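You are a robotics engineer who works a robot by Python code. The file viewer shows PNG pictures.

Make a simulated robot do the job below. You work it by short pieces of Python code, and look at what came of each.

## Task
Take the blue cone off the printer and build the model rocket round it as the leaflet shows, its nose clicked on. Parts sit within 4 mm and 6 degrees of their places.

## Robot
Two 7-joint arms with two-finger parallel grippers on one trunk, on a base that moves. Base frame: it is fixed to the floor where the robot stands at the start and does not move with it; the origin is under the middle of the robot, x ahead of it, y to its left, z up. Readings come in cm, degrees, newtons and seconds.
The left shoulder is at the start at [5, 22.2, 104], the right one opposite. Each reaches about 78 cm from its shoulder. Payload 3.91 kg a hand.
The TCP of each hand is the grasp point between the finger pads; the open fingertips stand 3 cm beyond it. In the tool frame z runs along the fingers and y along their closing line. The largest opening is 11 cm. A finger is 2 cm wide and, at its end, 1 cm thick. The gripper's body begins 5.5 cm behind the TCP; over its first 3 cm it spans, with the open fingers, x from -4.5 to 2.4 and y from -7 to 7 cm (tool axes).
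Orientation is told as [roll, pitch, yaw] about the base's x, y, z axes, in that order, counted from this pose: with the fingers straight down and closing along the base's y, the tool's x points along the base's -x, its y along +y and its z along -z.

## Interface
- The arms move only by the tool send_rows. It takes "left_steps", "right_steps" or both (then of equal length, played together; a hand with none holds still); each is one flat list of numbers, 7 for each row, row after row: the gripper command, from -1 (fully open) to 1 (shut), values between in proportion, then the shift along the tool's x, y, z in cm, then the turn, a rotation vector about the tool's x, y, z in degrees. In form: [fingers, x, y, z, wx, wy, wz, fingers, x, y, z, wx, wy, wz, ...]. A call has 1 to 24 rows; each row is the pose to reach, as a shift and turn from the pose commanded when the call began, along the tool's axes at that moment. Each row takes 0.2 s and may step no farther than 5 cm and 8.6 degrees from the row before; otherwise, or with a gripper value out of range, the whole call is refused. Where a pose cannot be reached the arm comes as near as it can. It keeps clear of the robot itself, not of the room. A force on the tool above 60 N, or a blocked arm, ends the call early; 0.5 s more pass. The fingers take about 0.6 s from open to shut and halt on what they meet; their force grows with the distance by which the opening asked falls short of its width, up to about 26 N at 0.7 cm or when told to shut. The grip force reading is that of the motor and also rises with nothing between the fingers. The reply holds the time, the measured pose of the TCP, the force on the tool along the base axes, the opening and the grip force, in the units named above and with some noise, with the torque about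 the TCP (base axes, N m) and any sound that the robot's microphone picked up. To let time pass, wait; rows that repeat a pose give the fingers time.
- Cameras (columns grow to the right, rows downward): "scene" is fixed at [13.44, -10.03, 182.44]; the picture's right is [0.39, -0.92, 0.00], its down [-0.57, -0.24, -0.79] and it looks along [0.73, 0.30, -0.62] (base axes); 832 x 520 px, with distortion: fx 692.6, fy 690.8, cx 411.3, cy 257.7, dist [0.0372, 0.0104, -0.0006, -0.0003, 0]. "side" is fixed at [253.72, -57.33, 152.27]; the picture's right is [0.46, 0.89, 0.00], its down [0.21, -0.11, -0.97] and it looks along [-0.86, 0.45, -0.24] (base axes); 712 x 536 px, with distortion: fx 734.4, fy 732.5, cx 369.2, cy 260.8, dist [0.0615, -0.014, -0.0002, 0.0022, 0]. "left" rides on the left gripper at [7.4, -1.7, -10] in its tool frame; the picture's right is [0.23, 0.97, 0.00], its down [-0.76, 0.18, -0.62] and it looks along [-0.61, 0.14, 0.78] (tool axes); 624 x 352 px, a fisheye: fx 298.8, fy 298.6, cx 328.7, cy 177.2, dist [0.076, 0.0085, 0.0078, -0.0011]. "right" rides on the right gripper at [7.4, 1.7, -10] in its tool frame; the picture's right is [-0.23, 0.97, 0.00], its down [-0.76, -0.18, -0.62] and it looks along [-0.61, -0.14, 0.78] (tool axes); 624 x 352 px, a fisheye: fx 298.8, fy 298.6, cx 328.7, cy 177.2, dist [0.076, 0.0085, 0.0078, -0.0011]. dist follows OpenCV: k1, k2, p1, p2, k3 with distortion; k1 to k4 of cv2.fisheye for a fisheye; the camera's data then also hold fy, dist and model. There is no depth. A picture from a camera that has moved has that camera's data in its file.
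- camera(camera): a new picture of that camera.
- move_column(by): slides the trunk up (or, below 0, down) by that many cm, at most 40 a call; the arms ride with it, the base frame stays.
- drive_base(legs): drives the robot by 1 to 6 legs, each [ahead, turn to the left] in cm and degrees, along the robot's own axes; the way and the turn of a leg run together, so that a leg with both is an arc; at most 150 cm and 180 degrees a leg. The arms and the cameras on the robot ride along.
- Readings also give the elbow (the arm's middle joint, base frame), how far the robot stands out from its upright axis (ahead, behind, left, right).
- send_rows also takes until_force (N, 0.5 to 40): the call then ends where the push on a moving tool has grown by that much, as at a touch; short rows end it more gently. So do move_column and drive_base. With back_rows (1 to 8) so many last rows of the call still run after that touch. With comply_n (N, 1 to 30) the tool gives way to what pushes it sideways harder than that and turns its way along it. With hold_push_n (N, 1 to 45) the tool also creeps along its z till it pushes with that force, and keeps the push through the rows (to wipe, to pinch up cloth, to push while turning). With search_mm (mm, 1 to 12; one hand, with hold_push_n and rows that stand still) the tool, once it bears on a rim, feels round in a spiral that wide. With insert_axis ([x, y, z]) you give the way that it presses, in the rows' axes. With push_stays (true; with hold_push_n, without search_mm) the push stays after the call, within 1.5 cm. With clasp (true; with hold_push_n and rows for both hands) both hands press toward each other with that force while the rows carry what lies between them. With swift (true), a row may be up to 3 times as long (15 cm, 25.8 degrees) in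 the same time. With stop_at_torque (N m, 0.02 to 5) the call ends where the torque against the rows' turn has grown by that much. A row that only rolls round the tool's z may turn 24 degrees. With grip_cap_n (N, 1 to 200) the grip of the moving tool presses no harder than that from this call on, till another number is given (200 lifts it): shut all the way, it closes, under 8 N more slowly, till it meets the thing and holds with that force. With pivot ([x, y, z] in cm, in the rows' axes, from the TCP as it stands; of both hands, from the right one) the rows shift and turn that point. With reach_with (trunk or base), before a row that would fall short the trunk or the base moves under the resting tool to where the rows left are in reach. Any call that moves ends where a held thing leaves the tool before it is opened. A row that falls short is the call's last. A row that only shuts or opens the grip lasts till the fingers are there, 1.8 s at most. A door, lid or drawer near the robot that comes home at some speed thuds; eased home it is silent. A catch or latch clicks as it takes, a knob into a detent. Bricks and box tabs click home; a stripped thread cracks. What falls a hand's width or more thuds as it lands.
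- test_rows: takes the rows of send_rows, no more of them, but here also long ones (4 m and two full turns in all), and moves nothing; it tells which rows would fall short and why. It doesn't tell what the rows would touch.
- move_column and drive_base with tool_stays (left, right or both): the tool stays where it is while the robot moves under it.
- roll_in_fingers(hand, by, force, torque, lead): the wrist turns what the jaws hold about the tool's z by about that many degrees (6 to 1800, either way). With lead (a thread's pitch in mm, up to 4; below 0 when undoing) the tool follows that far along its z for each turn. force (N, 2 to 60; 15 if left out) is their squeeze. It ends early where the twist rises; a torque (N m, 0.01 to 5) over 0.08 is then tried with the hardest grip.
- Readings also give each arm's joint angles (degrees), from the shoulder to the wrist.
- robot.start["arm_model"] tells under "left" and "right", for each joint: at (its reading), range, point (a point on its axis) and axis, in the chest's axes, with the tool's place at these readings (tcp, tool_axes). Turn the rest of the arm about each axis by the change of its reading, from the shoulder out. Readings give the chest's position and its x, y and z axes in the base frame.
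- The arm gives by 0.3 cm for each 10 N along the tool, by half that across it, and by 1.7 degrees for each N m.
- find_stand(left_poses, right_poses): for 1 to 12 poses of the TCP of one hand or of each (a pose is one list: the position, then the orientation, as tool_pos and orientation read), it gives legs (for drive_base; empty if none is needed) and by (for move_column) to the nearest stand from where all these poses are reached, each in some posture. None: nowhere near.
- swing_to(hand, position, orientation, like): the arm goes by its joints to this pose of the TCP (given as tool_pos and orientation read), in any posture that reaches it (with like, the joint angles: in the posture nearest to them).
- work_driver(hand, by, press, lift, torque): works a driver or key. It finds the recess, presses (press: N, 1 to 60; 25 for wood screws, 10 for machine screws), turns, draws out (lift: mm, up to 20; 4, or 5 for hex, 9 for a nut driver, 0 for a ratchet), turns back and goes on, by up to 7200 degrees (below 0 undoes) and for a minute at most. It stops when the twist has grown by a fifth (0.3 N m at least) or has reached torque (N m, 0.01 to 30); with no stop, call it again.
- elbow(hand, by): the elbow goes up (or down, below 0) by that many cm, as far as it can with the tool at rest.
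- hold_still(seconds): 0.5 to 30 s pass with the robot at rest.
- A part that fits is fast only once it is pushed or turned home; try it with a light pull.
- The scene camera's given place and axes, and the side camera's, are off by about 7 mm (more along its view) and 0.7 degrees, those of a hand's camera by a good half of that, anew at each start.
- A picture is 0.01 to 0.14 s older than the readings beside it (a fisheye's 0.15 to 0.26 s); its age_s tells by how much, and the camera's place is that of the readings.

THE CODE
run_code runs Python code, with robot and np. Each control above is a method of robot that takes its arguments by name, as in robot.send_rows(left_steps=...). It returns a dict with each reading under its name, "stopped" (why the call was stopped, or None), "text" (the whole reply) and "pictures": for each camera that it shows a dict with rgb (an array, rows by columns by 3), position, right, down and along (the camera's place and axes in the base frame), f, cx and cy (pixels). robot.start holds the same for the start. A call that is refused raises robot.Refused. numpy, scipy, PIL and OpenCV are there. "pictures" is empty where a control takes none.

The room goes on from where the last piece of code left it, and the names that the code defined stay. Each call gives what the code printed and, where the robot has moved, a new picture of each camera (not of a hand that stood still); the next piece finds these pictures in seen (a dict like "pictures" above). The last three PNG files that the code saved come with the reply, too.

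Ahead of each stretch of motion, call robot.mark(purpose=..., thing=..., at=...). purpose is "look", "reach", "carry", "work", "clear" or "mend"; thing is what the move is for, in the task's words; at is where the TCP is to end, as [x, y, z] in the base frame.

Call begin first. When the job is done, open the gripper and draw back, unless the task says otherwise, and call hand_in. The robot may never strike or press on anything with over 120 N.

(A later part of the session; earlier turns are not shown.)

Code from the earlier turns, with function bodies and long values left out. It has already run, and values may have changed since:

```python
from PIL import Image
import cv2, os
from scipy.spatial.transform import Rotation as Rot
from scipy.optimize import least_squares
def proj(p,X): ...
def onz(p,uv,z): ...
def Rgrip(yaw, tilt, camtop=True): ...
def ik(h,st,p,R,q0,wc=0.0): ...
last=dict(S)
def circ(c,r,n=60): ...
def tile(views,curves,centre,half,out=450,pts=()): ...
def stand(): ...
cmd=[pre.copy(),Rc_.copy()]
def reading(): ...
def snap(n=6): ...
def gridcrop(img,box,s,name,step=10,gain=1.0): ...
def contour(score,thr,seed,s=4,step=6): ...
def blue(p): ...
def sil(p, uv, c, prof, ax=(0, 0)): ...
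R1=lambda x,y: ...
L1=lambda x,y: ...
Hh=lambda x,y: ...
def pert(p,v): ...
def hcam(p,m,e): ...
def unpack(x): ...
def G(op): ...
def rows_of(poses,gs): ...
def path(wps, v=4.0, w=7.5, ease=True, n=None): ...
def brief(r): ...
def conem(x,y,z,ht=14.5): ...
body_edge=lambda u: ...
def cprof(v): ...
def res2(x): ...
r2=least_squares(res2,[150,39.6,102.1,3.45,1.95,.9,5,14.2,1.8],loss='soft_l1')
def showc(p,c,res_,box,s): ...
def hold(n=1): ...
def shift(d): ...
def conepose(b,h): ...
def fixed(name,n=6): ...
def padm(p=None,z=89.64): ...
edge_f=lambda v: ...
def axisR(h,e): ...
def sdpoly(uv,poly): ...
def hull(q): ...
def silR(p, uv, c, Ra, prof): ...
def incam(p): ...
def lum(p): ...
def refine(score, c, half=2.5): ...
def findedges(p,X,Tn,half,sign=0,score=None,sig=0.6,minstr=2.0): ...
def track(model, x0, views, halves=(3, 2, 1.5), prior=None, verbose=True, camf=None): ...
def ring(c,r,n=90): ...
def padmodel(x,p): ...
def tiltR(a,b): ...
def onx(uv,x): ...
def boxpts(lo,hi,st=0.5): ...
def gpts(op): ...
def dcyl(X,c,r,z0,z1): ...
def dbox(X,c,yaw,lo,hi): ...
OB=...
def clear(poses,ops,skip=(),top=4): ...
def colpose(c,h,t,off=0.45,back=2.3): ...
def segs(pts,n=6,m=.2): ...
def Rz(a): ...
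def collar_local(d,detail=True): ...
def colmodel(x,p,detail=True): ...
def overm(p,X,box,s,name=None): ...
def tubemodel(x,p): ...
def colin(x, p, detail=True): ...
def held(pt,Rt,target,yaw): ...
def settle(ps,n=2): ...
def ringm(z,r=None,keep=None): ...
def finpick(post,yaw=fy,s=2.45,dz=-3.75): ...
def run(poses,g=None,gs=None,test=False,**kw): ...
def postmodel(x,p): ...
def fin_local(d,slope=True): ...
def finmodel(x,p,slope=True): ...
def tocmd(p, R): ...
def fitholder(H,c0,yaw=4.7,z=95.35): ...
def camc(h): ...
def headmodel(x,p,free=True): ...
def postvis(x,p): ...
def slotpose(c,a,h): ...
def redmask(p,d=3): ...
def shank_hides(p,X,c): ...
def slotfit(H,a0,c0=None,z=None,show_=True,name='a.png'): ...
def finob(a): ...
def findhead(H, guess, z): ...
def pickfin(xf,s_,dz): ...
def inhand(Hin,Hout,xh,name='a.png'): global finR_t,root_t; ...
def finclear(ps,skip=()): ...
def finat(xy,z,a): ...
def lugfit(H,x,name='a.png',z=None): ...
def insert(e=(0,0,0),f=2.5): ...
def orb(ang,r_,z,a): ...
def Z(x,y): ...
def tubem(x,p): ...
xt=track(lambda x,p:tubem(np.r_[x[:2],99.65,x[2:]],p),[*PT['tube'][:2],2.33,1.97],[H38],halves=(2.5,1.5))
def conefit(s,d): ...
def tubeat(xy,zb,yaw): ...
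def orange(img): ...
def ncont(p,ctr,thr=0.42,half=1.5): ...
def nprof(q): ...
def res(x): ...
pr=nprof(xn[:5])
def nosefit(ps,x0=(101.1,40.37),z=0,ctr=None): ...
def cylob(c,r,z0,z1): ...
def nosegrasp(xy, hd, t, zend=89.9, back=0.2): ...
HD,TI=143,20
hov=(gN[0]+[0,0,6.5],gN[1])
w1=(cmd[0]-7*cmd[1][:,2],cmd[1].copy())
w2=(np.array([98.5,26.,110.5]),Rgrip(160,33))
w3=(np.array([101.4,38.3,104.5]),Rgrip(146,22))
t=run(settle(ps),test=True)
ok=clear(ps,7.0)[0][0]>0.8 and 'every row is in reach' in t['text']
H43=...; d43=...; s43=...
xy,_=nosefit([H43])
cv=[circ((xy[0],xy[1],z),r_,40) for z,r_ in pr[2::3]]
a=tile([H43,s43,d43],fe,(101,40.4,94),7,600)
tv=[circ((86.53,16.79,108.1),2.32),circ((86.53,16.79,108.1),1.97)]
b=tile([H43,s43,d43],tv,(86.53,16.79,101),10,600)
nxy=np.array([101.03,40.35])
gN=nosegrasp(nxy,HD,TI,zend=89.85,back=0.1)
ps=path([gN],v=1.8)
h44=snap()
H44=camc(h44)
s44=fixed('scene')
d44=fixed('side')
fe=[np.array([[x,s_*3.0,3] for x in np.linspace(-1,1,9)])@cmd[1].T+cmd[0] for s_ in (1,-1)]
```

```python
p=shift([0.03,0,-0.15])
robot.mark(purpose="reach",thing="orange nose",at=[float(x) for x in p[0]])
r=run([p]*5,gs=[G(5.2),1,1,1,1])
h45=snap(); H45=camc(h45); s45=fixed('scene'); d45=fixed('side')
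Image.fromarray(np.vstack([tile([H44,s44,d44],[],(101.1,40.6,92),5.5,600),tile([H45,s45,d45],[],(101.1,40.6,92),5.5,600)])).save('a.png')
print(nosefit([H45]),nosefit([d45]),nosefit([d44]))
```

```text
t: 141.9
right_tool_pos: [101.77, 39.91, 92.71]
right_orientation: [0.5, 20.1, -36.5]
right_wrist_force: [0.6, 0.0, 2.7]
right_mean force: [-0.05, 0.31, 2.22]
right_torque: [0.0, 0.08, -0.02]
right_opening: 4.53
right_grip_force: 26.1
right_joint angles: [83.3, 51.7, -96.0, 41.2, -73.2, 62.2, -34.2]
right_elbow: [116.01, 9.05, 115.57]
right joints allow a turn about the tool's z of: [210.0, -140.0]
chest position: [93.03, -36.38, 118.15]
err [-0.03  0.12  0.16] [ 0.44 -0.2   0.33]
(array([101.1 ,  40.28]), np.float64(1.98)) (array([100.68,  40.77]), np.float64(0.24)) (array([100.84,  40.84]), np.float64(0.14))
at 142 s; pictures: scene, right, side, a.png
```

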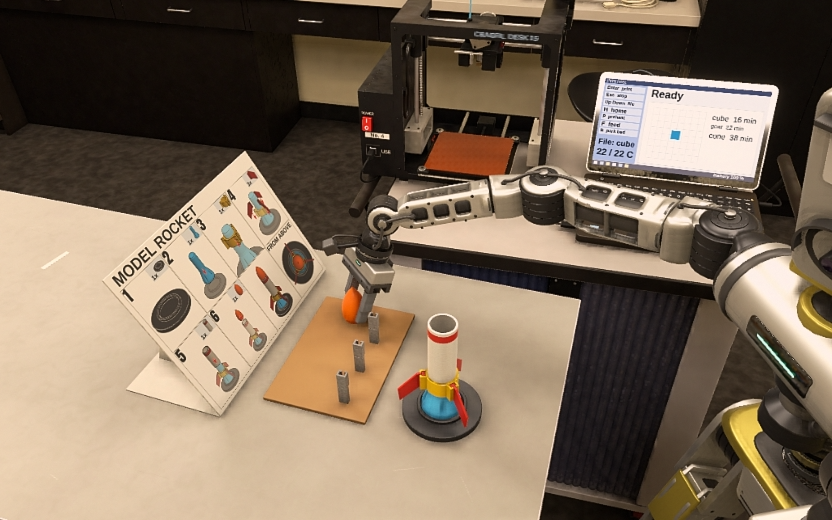

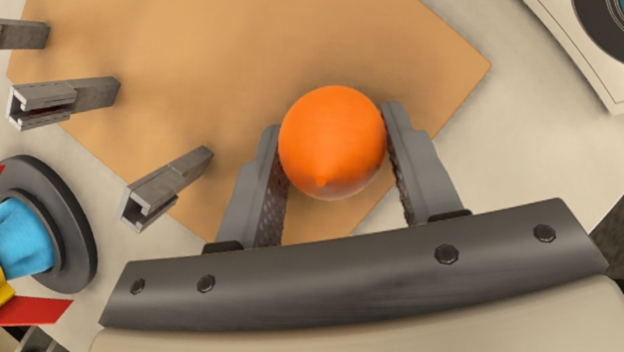

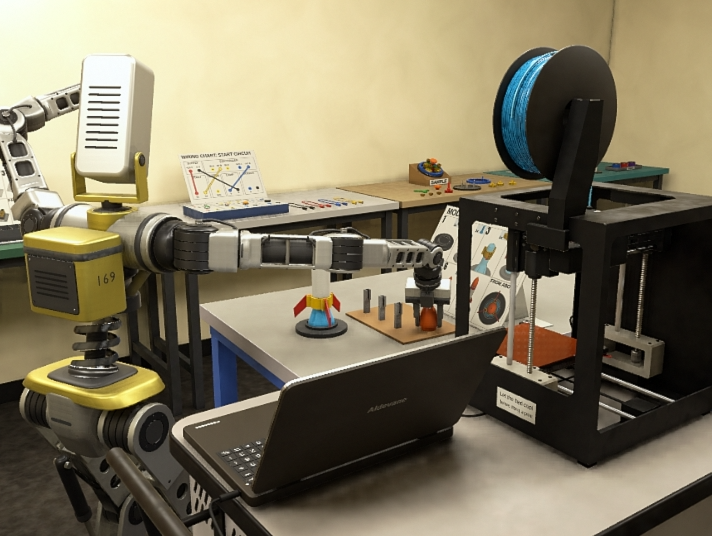

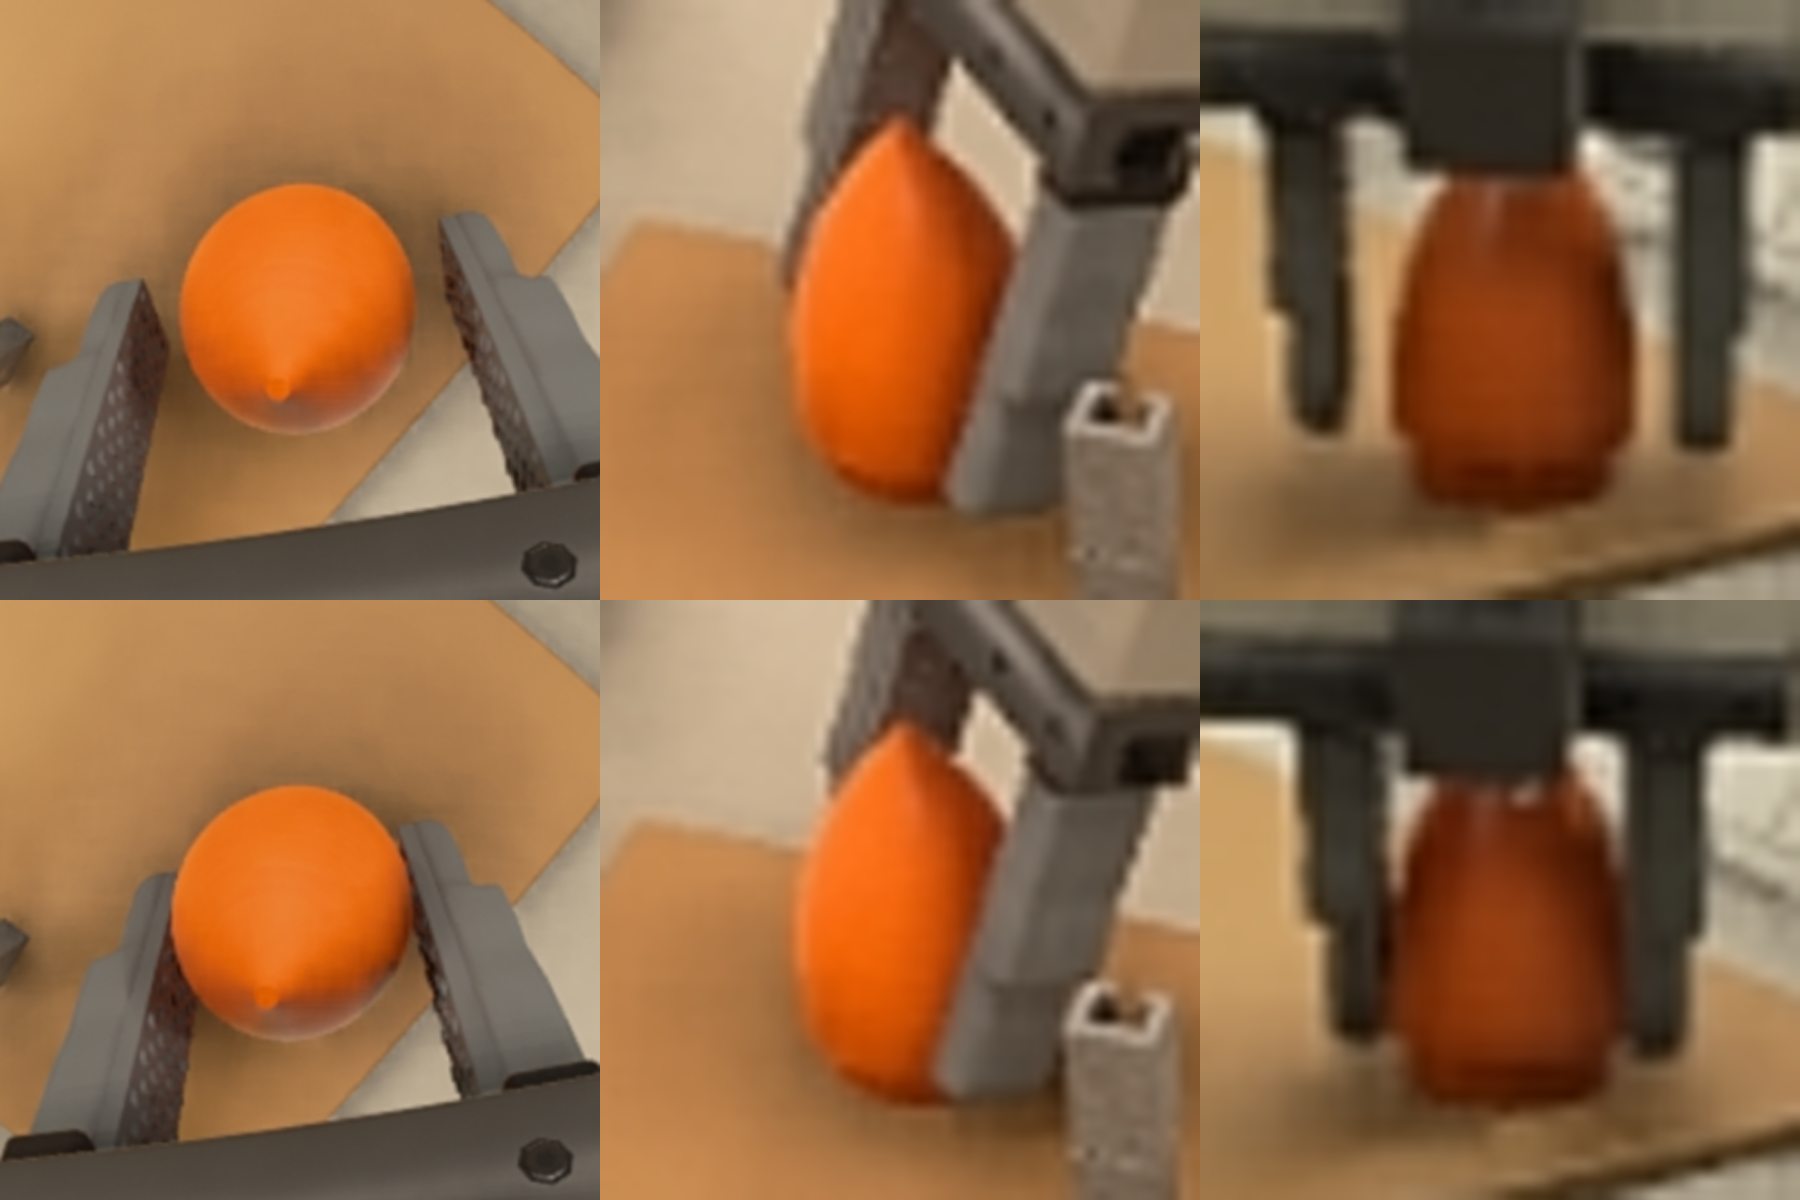

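```python
nose_t=cmd[1].T@(np.array([101.08,40.28,88.46])-cmd[0]); noseR_t=cmd[1].T.copy(); print(nose_t)
def noseat(xy,zb,yaw=0): return held(nose_t,noseR_t,np.r_[xy,zb],yaw)
tgN=noseat((86.5,16.75),108.9,10)
robot.mark(purpose="carry",thing="orange nose",at=[float(x) for x in tgN[0]])
ps=path([shift([0,0,2.0])],v=1.0)
r=run(settle(ps,2))
h46=snap(); H46=camc(h46); s46=fixed('scene'); d46=fixed('side')
Image.fromarray(np.vstack([tile([H45,s45,d45],[],(101.1,40.6,92),5.5,600),tile([H46,s46,d46],[],(101.1,40.6,94),5.5,600)])).save('a.png')
```

```text
[-0.58 -0.04  4.15]
t: 143.2
right_tool_pos: [101.64, 39.93, 94.68]
right_orientation: [0.5, 20.0, -36.3]
right_wrist_force: [0.1, -0.2, -0.5]
right_mean force: [0.21, 0.26, 0.02]
right_torque: [-0.02, -0.01, 0.01]
right_opening: 4.53
right_grip_force: 26.3
right_joint angles: [88.0, 52.6, -100.7, 43.0, -71.3, 63.4, -33.1]
right_elbow: [116.31, 8.82, 116.87]
right joints allow a turn about the tool's z of: [210.0, -140.0]
chest position: [93.14, -36.32, 117.96]
err [-0.16  0.14  0.13] [ 0.38 -0.28  0.53]
at 143 s; pictures: scene, right, side, a.png
```

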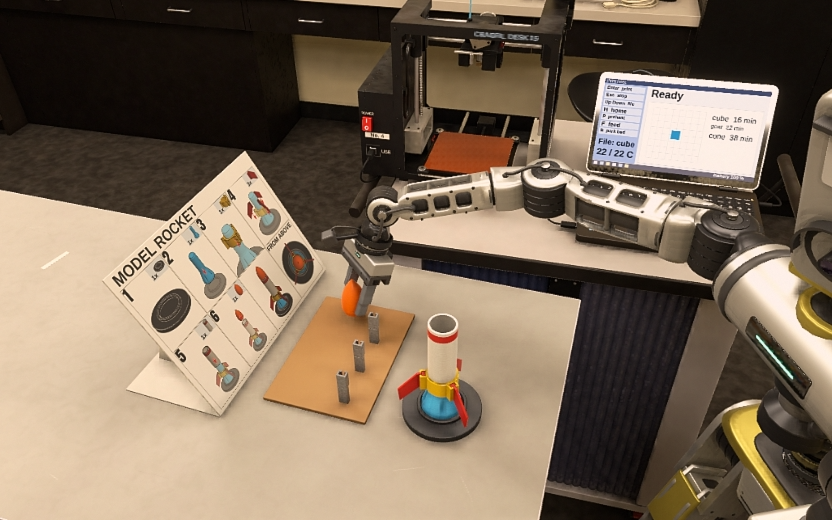

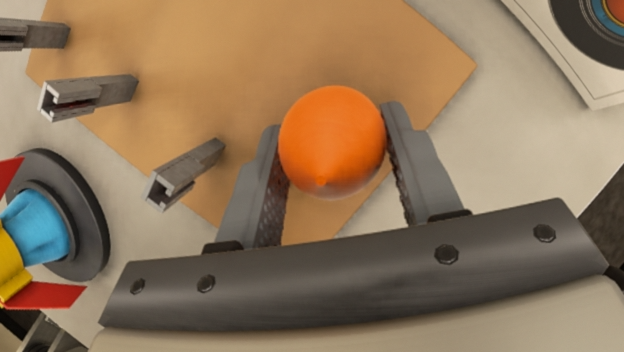

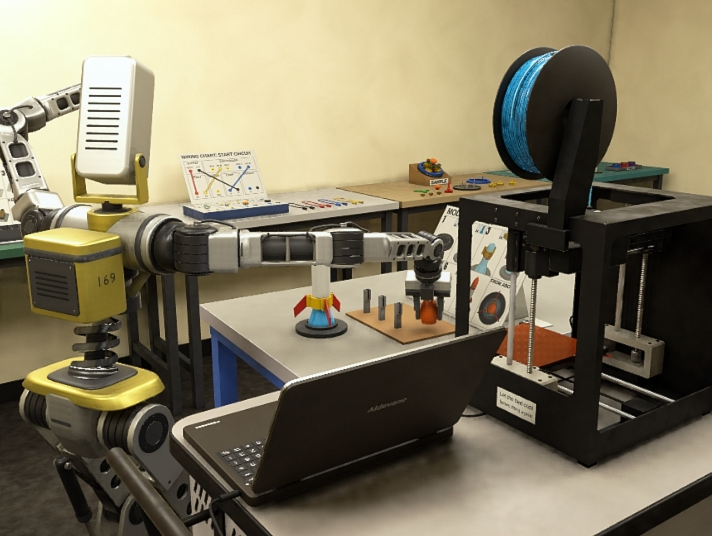

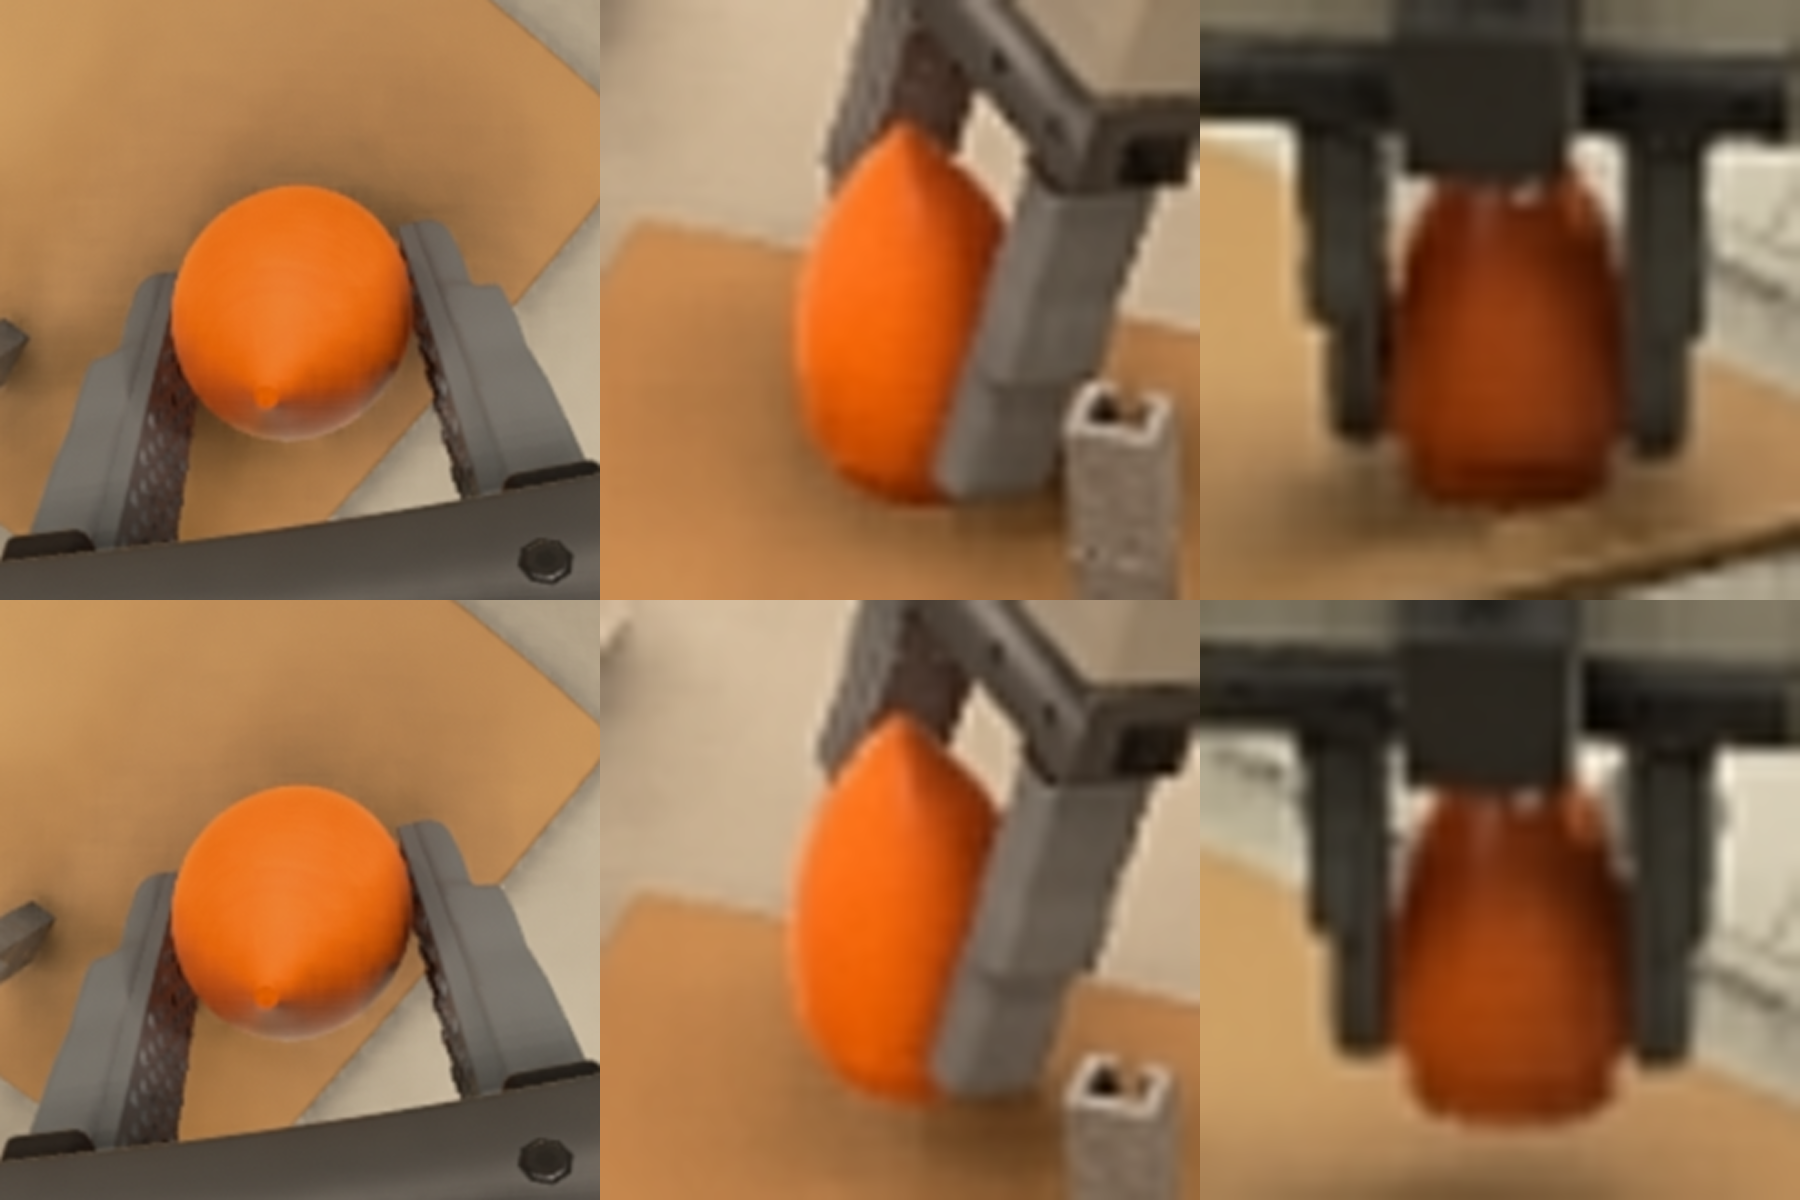

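```python
YN=14
via1=noseat((100.6,39.0),97.5,1); via2=noseat((96.5,27.5),107.3,8); pre=noseat((91.2,18.0),109.6,YN)
ps=path([via1,via2,pre],v=2.3,w=5)
print(len(ps),clear(ps,4.5,skip=('nose',),top=4))
a=np.linspace(0,2*np.pi,16); NP=np.array([[r_*np.cos(t),r_*np.sin(t),z-88.46] for z,r_ in pr[:4] for t in a])
def nosepts(p): return (NP@noseR_t.T+nose_t)@p[1].T+p[0]
cl=sorted((round(float(min(f_(nosepts(p)).min() for p in ps)),2),k) for k,f_ in OB.items() if k!='nose')[:4]; print(cl)
fin=noseat((86.5,16.75),107.0,YN); print(ik('right',stand(),*fin,np.array(last['right_joint angles'])))
t=run(settle(ps),test=True)
if cl[0][0]>1.2 and 'every row is in reach' in t['text']:
    OB.pop('nose')
    r=run(settle(ps))
    h47=snap(); H47=camc(h47); s47=fixed('scene'); d47=fixed('side')
```

```text
17 [(2.98, ('fL', 'tube'), 16), (2.99, ('fL', 'p3'), 0), (4.01, ('fL', 'table'), 0), (4.01, ('fR', 'table'), 0)]
[(1.57, 'tube'), (3.08, 'table'), (3.96, 'p3'), (6.18, 'cone')]
(array([110.97,  60.62, -95.32, 105.6 , -80.93,  80.18,  12.75]), np.float64(0.001270074178898172), 34.81513714152422, array([120.82,   6.95, 123.64]))
19 every row is in reach
t: 147.1
right_tool_pos: [92.1, 17.72, 113.67]
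right_orientation: [0.1, 20.1, -22.7]
right_wrist_force: [-0.1, -0.6, 0.0]
right_mean force: [0.25, -0.49, -0.55]
right_torque: [0.03, 0.02, 0.02]
right_opening: 4.53
right_grip_force: 25.7
right_joint angles: [116.8, 66.8, -96.4, 104.4, -77.0, 84.9, 5.3]
right_elbow: [124.24, 5.2, 123.83]
right joints allow a turn about the tool's z of: [170.0, -170.0]
chest position: [92.97, -36.43, 117.8]
err [ 0.08  0.02 -0.02] [0.13 0.06 0.27]
at 147 s; pictures: scene, right, side
```

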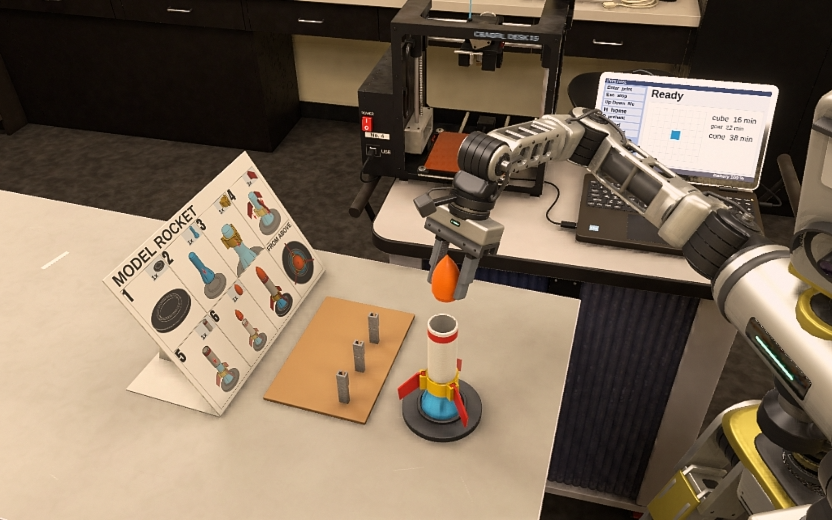

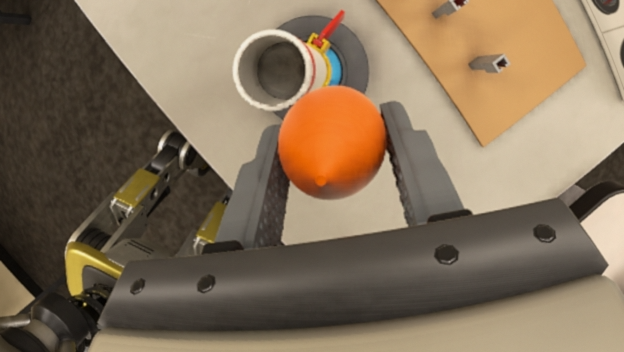

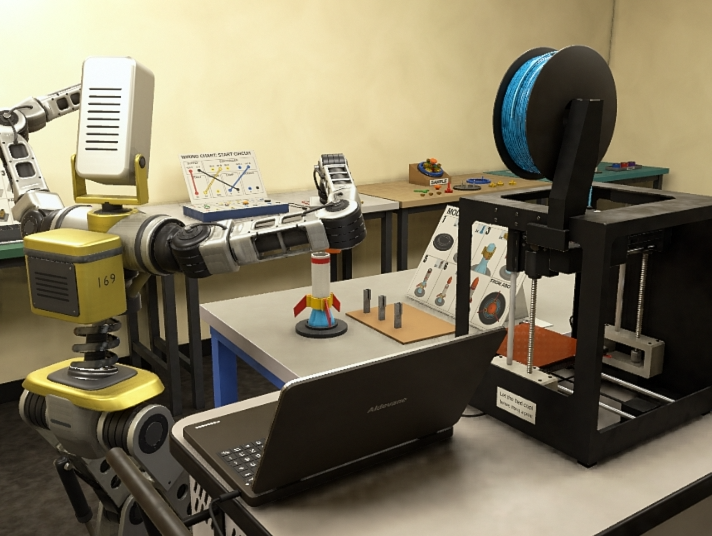

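```python
c0=onz(H47,[[272,70]],108.15); print(c0)
c0=np.ravel(c0)
xa=track(tubem,[c0[0],c0[1],108.15,2.32,1.97],[H47],halves=(2,1.5,1.2),prior=lambda x:np.r_[(x[2]-108.15)*100])
xb=track(tubem,[c0[0],c0[1],108.15,2.32,1.97],[H47],halves=(2,1.5,1.2),prior=lambda x:np.r_[(x[3]-xt[3])*1000,(x[4]-xt[4])*1000]); print(xt)
# nose in the hand, from its outline and its tip
nb=cmd[0]+cmd[1]@nose_t; print('model',nb)
hp=H47; sc=orange(hp['rgb']); cN=refine(sc,contour(sc,0.42,(335,130)),1.5)
pr0=[(z-88.46,r_) for z,r_ in pr]
def rs(x):
    Ra=Rot.from_rotvec(np.radians([x[2],x[3],0])).as_matrix(); c=np.array([x[0],x[1],nb[2]])
    return np.r_[silR(hp,cN,c,Ra,[(z,r_*x[4]) for z,r_ in pr0]),(proj(hp,c+Ra[:,2]*7.95)[0]-tipuv)*5]
gridcrop(hp['rgb'],(270,75,400,205),7,'b.png')
tipuv=np.array([320.5,181.0])
r1=least_squares(rs,[nb[0],nb[1],0,0,1],loss='cauchy',f_scale=0.5); print(r1.x,np.median(np.abs(r1.fun)))
r2=least_squares(lambda x:rs([x[0],x[1],0,0,x[2]]),[nb[0],nb[1],1],loss='cauchy',f_scale=0.5); print(r2.x,np.median(np.abs(r2.fun)),r2.fun[-2:]/5)
cv=[circ(xa[:3],xa[3]),circ(xa[:3],xa[4])]+[circ(nb+[0,0,z],r_,40) for z,r_ in (pr0[0],pr0[2],pr0[6],pr0[-1])]
Image.fromarray(np.vstack([tile([H47,s47,d47],[],(88.8,17.3,110),7,600),tile([H47,s47,d47],cv,(88.8,17.3,110),7,600)])).save('a.png')
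```

```text
[ 86.57  16.77 108.15]
[ 86.51  16.7  108.15   2.31   1.98] med 0.11 n [138]
Traceback (most recent call last):
  File "code98", line 4, in <module>
    xb=track(tubem,[c0[0],c0[1],108.15,2.32,1.97],[H47],halves=(2,1.5,1.2),prior=lambda x:np.r_[(x[3]-xt[3])*1000,(x[4]-xt[4])*1000]); print(xt)
  File "code40", line 24, in track
    r=least_squares(res,x,loss='cauchy',f_scale=0.5); x=r.x
  File "code40", line 23, in res
    return np.concatenate(r+([prior(x)] if prior else []))
                              ~~~~~^^^
  File "code98", line 4, in <lambda>
    xb=track(tubem,[c0[0],c0[1],108.15,2.32,1.97],[H47],halves=(2,1.5,1.2),prior=lambda x:np.r_[(x[3]-xt[3])*1000,(x[4]-xt[4])*1000]); print(xt)
                                                                                                                        ~~^^^
IndexError: index 4 is out of bounds for axis 0 with size 4
at 147 s; pictures: none, as the robot has not moved
```

```python
nb=cmd[0]+cmd[1]@nose_t; print('model',nb)
hp=H47; sc=orange(hp['rgb']); cN=refine(sc,contour(sc,0.42,(335,130)),1.5)
pr0=[(z-88.46,r_) for z,r_ in pr]
def rs(x):
    Ra=Rot.from_rotvec(np.radians([x[2],x[3],0])).as_matrix(); c=np.array([x[0],x[1],nb[2]])
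    return np.r_[silR(hp,cN,c,Ra,[(z,r_*x[4]) for z,r_ in pr0]),(proj(hp,c+Ra[:,2]*7.95)[0]-tipuv)*5]
gridcrop(hp['rgb'],(270,75,400,205),7,'b.png')
tipuv=np.array([320.5,181.0])
r1=least_squares(rs,[nb[0],nb[1],0,0,1],loss='cauchy',f_scale=0.5); print(r1.x,np.median(np.abs(r1.fun)))
r2=least_squares(lambda x:rs([x[0],x[1],0,0,x[2]]),[nb[0],nb[1],1],loss='cauchy',f_scale=0.5); print(r2.x,np.median(np.abs(r2.fun)),r2.fun[-2:]/5)
cv=[circ(xa[:3],xa[3]),circ(xa[:3],xa[4])]+[circ(nb+[0,0,z],r_,40) for z,r_ in (pr0[0],pr0[2],pr0[6],pr0[-1])]
Image.fromarray(np.vstack([tile([H47,s47,d47],[],(88.8,17.3,110),7,600),tile([H47,s47,d47],cv,(88.8,17.3,110),7,600)])).save('a.png')
```

```text
model [ 91.2  18.  109.6]
[91.62 18.3   5.68 -7.06  0.98] 1.0411440161070167
[91.32 17.96  1.  ] 1.7287136507683132 [-0.05  2.95]
at 147 s; pictures: b.png, a.png
```

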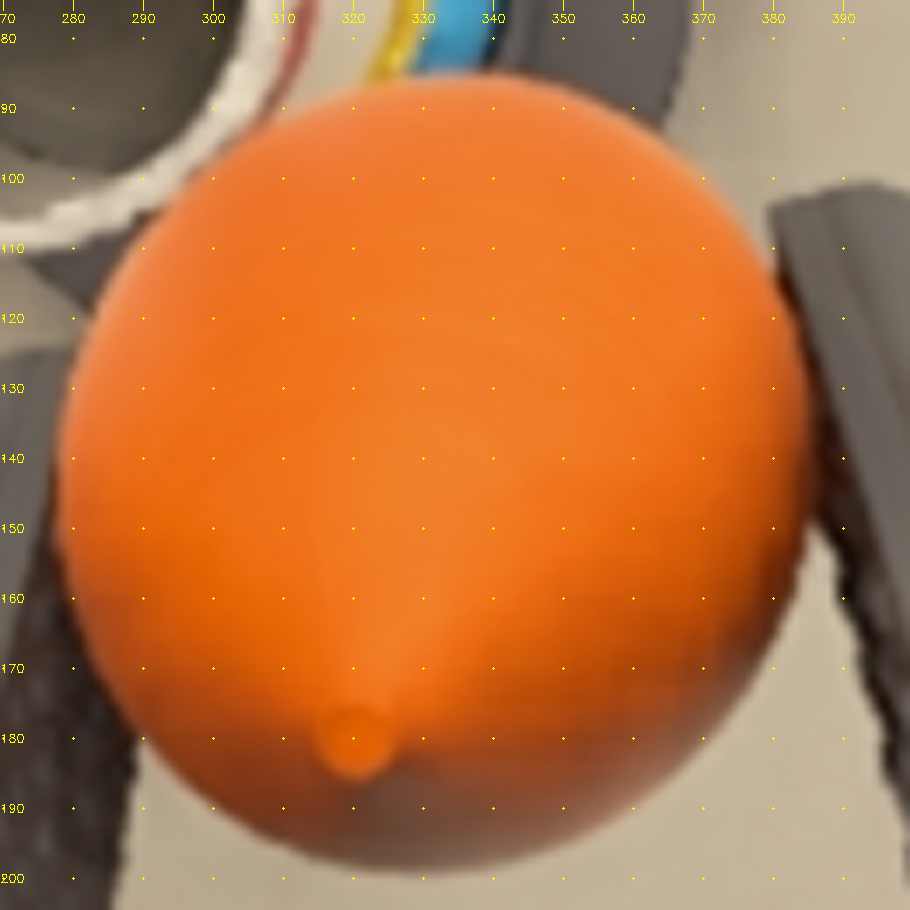

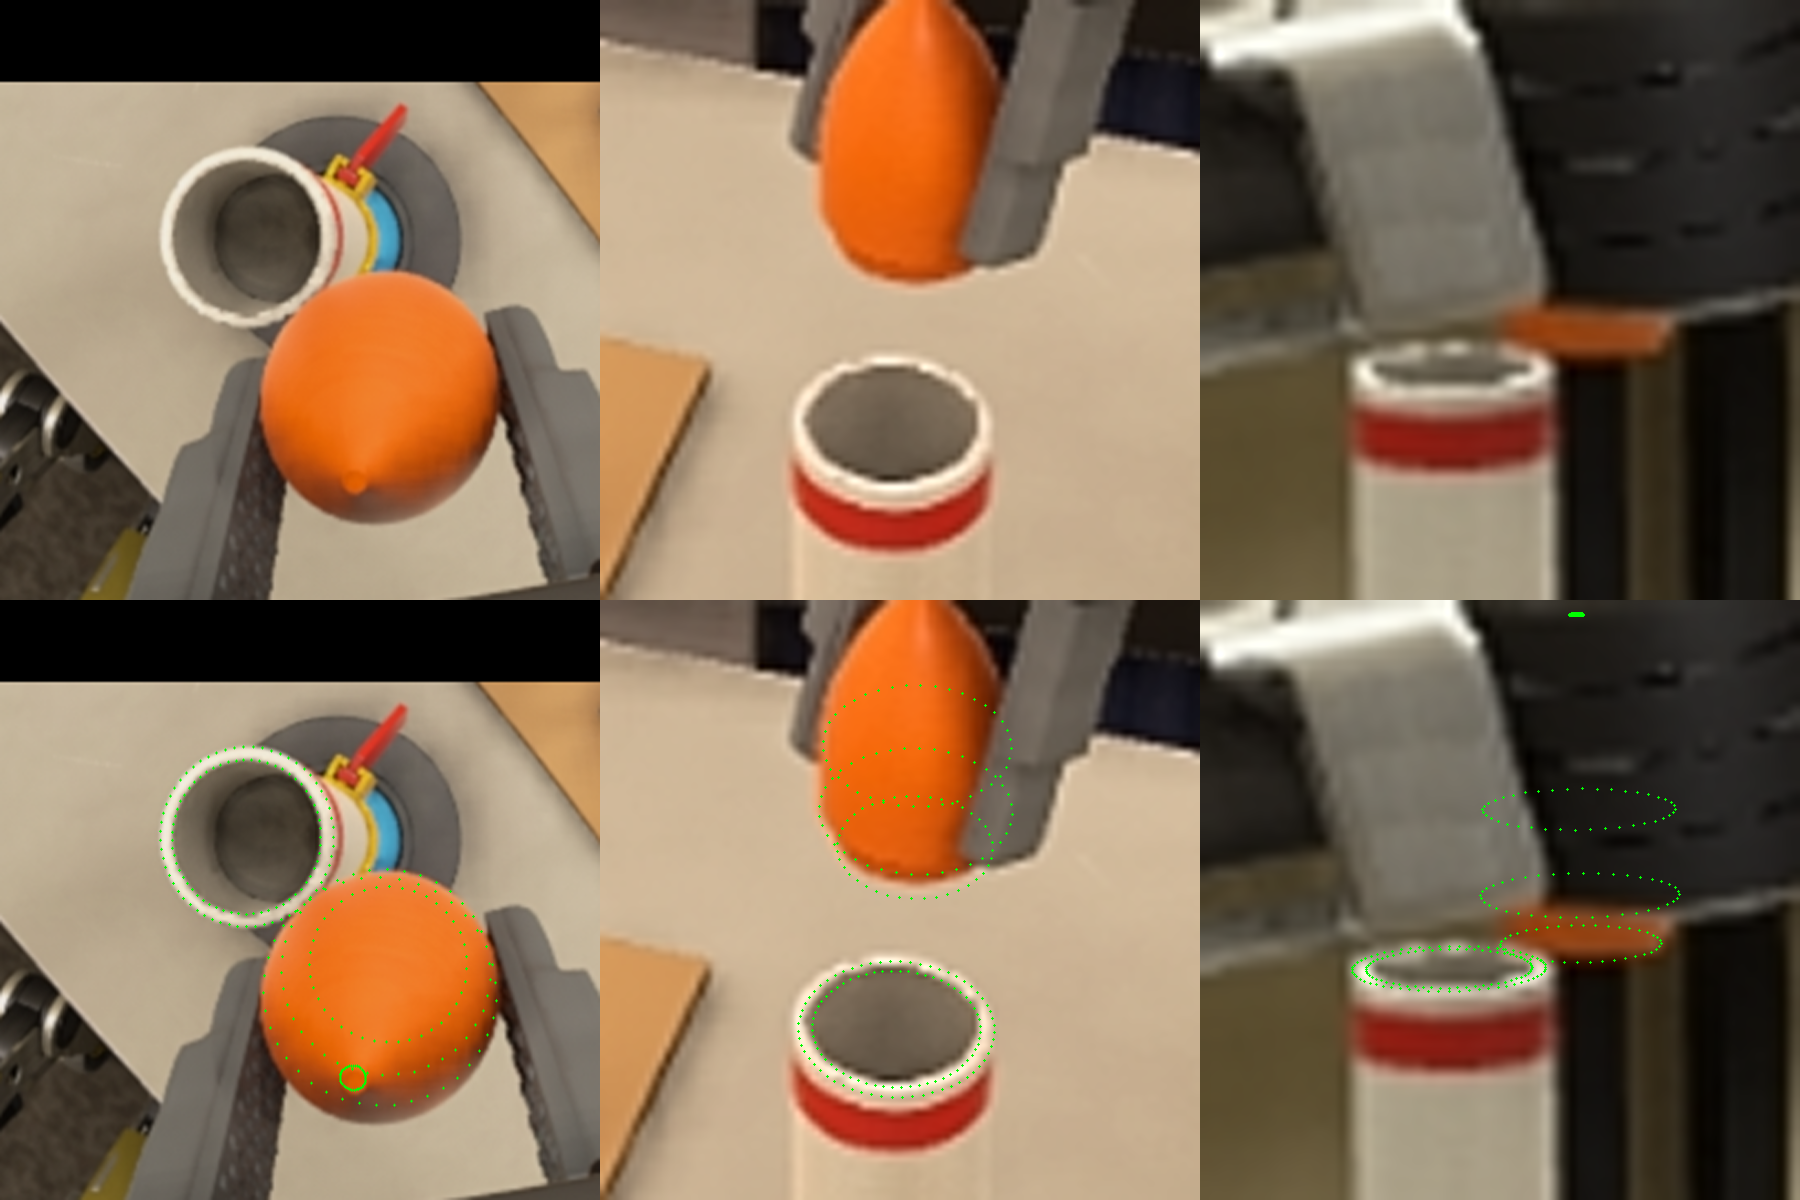

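```python
from scipy.ndimage import map_coordinates as mc, gaussian_filter as gf
def radial(p,ctr,r0,half=3,n=72):
    im=gf(p['rgb'].astype(float),(0.6,0.6,0)); out=[]
    for a,rr_ in zip(np.linspace(0,2*np.pi,n,endpoint=False),r0):
        t=np.arange(rr_-half,rr_+half,0.1); q=np.array(ctr)+t[:,None]*[np.cos(a),np.sin(a)]
        v=np.stack([mc(im[...,k],[q[:,1],q[:,0]],order=3) for k in range(3)],1); g_=np.linalg.norm(np.gradient(v,axis=0),axis=1)
        out.append(q[g_.argmax()])
    return np.array(out)
man=np.array([(465,72),(640,115),(745,200),(800,310),(812,420),(808,510),(770,650),(690,755),(560,845),(420,875),(280,845),(140,735),(75,590),(56,480),(80,345),(170,205),(280,120)])/7+[269.5,74.5]
ctr=man.mean(0); an=np.arctan2(*(man-ctr).T[::-1]); aa=np.linspace(0,2*np.pi,72,endpoint=False)
r0=np.interp(aa,an%(2*np.pi),np.linalg.norm(man-ctr,axis=1),period=2*np.pi)
c47=radial(H47,ctr,r0,1.5)
c44=radial(H44,(335.2,140.8),np.interp(aa,np.radians([0,90,180,270]),[51.3,55.7,51.6,55.3],period=2*np.pi),3)
c43=radial(H43,(340,118),np.full(72,36.5),3)
def prof2(R,L,a,b):
    t=np.linspace(0,1,20); r=0.17+(R-0.17)*(1-(a*t**2+b*t**3+(1-a-b)*t**4)); return [(1.17+L*ti,ri) for ti,ri in zip(t,r)]
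gridcrop(H44['rgb'],(300,155,350,195),12,'b.png',5)
def rs(x):
    P=prof2(*x[:4]); Ra=Rot.from_rotvec(np.radians([x[10],x[11],0])).as_matrix(); c=np.array([x[8],x[9],109.6+x[12]])
    r=[silR(H44,c44,np.array([x[4],x[5],88.46]),np.eye(3),P),silR(H43,c43,np.array([x[6],x[7],88.46]),np.eye(3),P),silR(H47,c47,c,Ra,P),
       4*(proj(H47,c+Ra[:,2]*(1.17+x[1]))[0]-[320.4,180.4]),4*(proj(H44,np.array([x[4],x[5],89.63+x[1]]))[0]-tip44),[x[12]*5]]
    return np.concatenate(r)
tip44=np.array([326.3,175.9])
rr=least_squares(rs,[2.32,6.8,0.5,0.5,101.1,40.35,101.0,40.38,91.3,18,0,0,0],loss='cauchy',f_scale=0.5); print(rr.x,np.median(np.abs(rr.fun)),rr.fun[-5:])
im=cv2.resize(H44['rgb'][70:210,270:410].astype(np.uint8),None,fx=6,fy=6,interpolation=cv2.INTER_CUBIC)
for u in np.r_[c44,[tip44]]: cv2.circle(im,tuple(((u+.5-[270,70])*6).astype(int)),2,(0,255,0),-1)
Image.fromarray(im).save('a.png')
```

```text
[  2.49   5.93   0.84   0.29 101.27  40.16 101.13  40.22  91.34  17.89   0.5    0.39   0.22] 0.1814498601877849 [-0.05  0.01 -2.04 -0.07  1.11]
at 147 s; pictures: b.png, a.png
```

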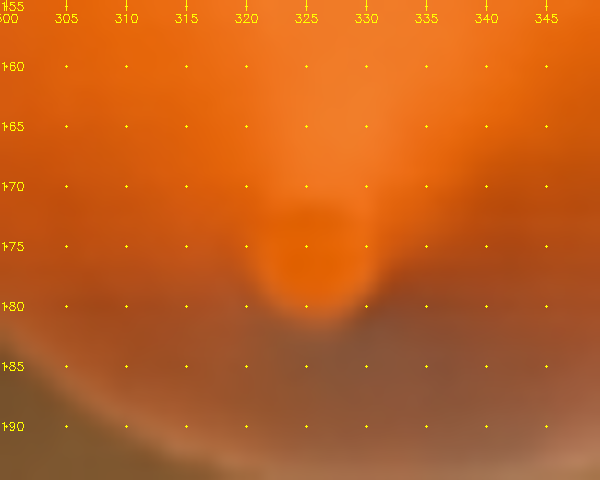

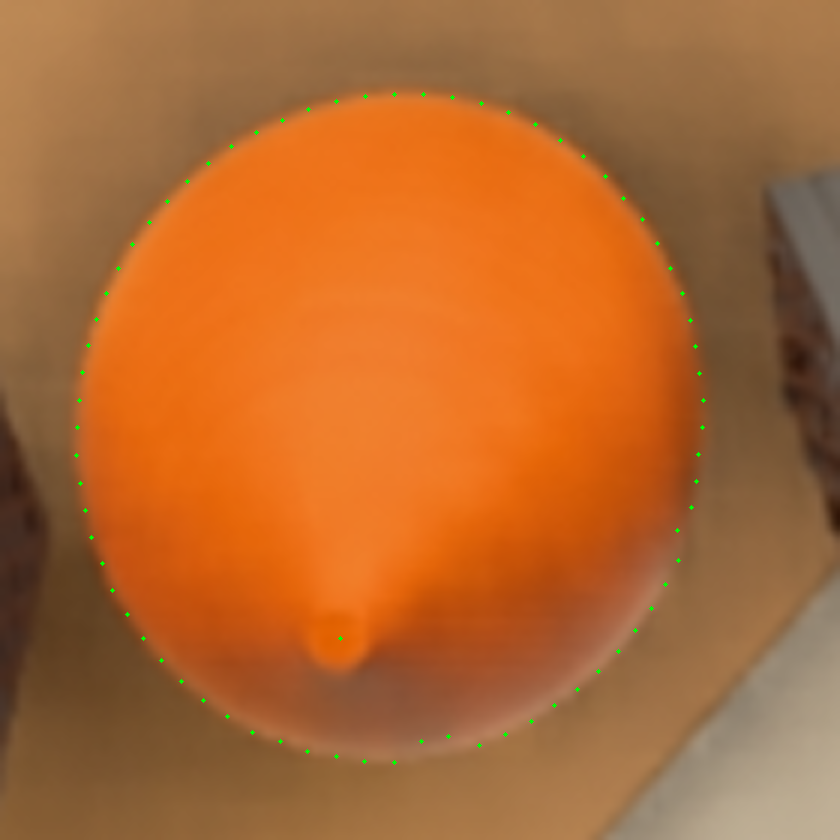

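```python
NXY=np.array([86.40,16.75])
tg=noseat(NXY,108.45,YN); mid=noseat(NXY+[1.0,0.25],109.2,YN)
robot.mark(purpose="carry",thing="orange nose",at=[float(x) for x in noseat(NXY,107.0,YN)[0]])
ps=path([mid,tg],v=1.4); print([np.round(p[0]+p[1]@nose_t,2) for p in ps])
r=run(settle(ps))
h48=snap(); H48=camc(h48); s48=fixed('scene'); d48=fixed('side')
nb=cmd[0]+cmd[1]@nose_t
cv=[circ(xa[:3],xa[3]),circ(xa[:3],xa[4])]+[circ(nb+[0.1,-0.05,z+0.1],r_,40) for z,r_ in (pr0[0],pr0[2],pr0[-1])]
Image.fromarray(np.vstack([tile([H48,s48,d48],[],(86.5,16.7,109),5,600),tile([H48,s48,d48],cv,(86.5,16.7,109),5,600)])).save('a.png')
```

```text
[array([ 90.54,  17.82, 109.59]), array([ 89.23,  17.47, 109.5 ]), array([ 87.92,  17.13, 109.31]), array([ 86.74,  16.83, 108.78]), array([ 86.4 ,  16.75, 108.45])]
t: 148.6
right_tool_pos: [87.28, 16.41, 112.65]
right_orientation: [0.1, 20.1, -22.7]
right_wrist_force: [0.1, 0.2, 0.3]
right_mean force: [-0.16, -0.27, -0.57]
right_torque: [-0.02, 0.01, 0.01]
right_opening: 4.53
right_grip_force: 26.5
right_joint angles: [115.2, 59.6, -98.1, 104.3, -78.3, 80.4, 11.6]
right_elbow: [120.91, 6.57, 124.89]
right joints allow a turn about the tool's z of: [160.0, -180.0]
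chest position: [93.04, -36.35, 117.86]
err [ 0.06 -0.04  0.11] [0.13 0.06 0.27]
at 149 s; pictures: scene, right, side, a.png
```

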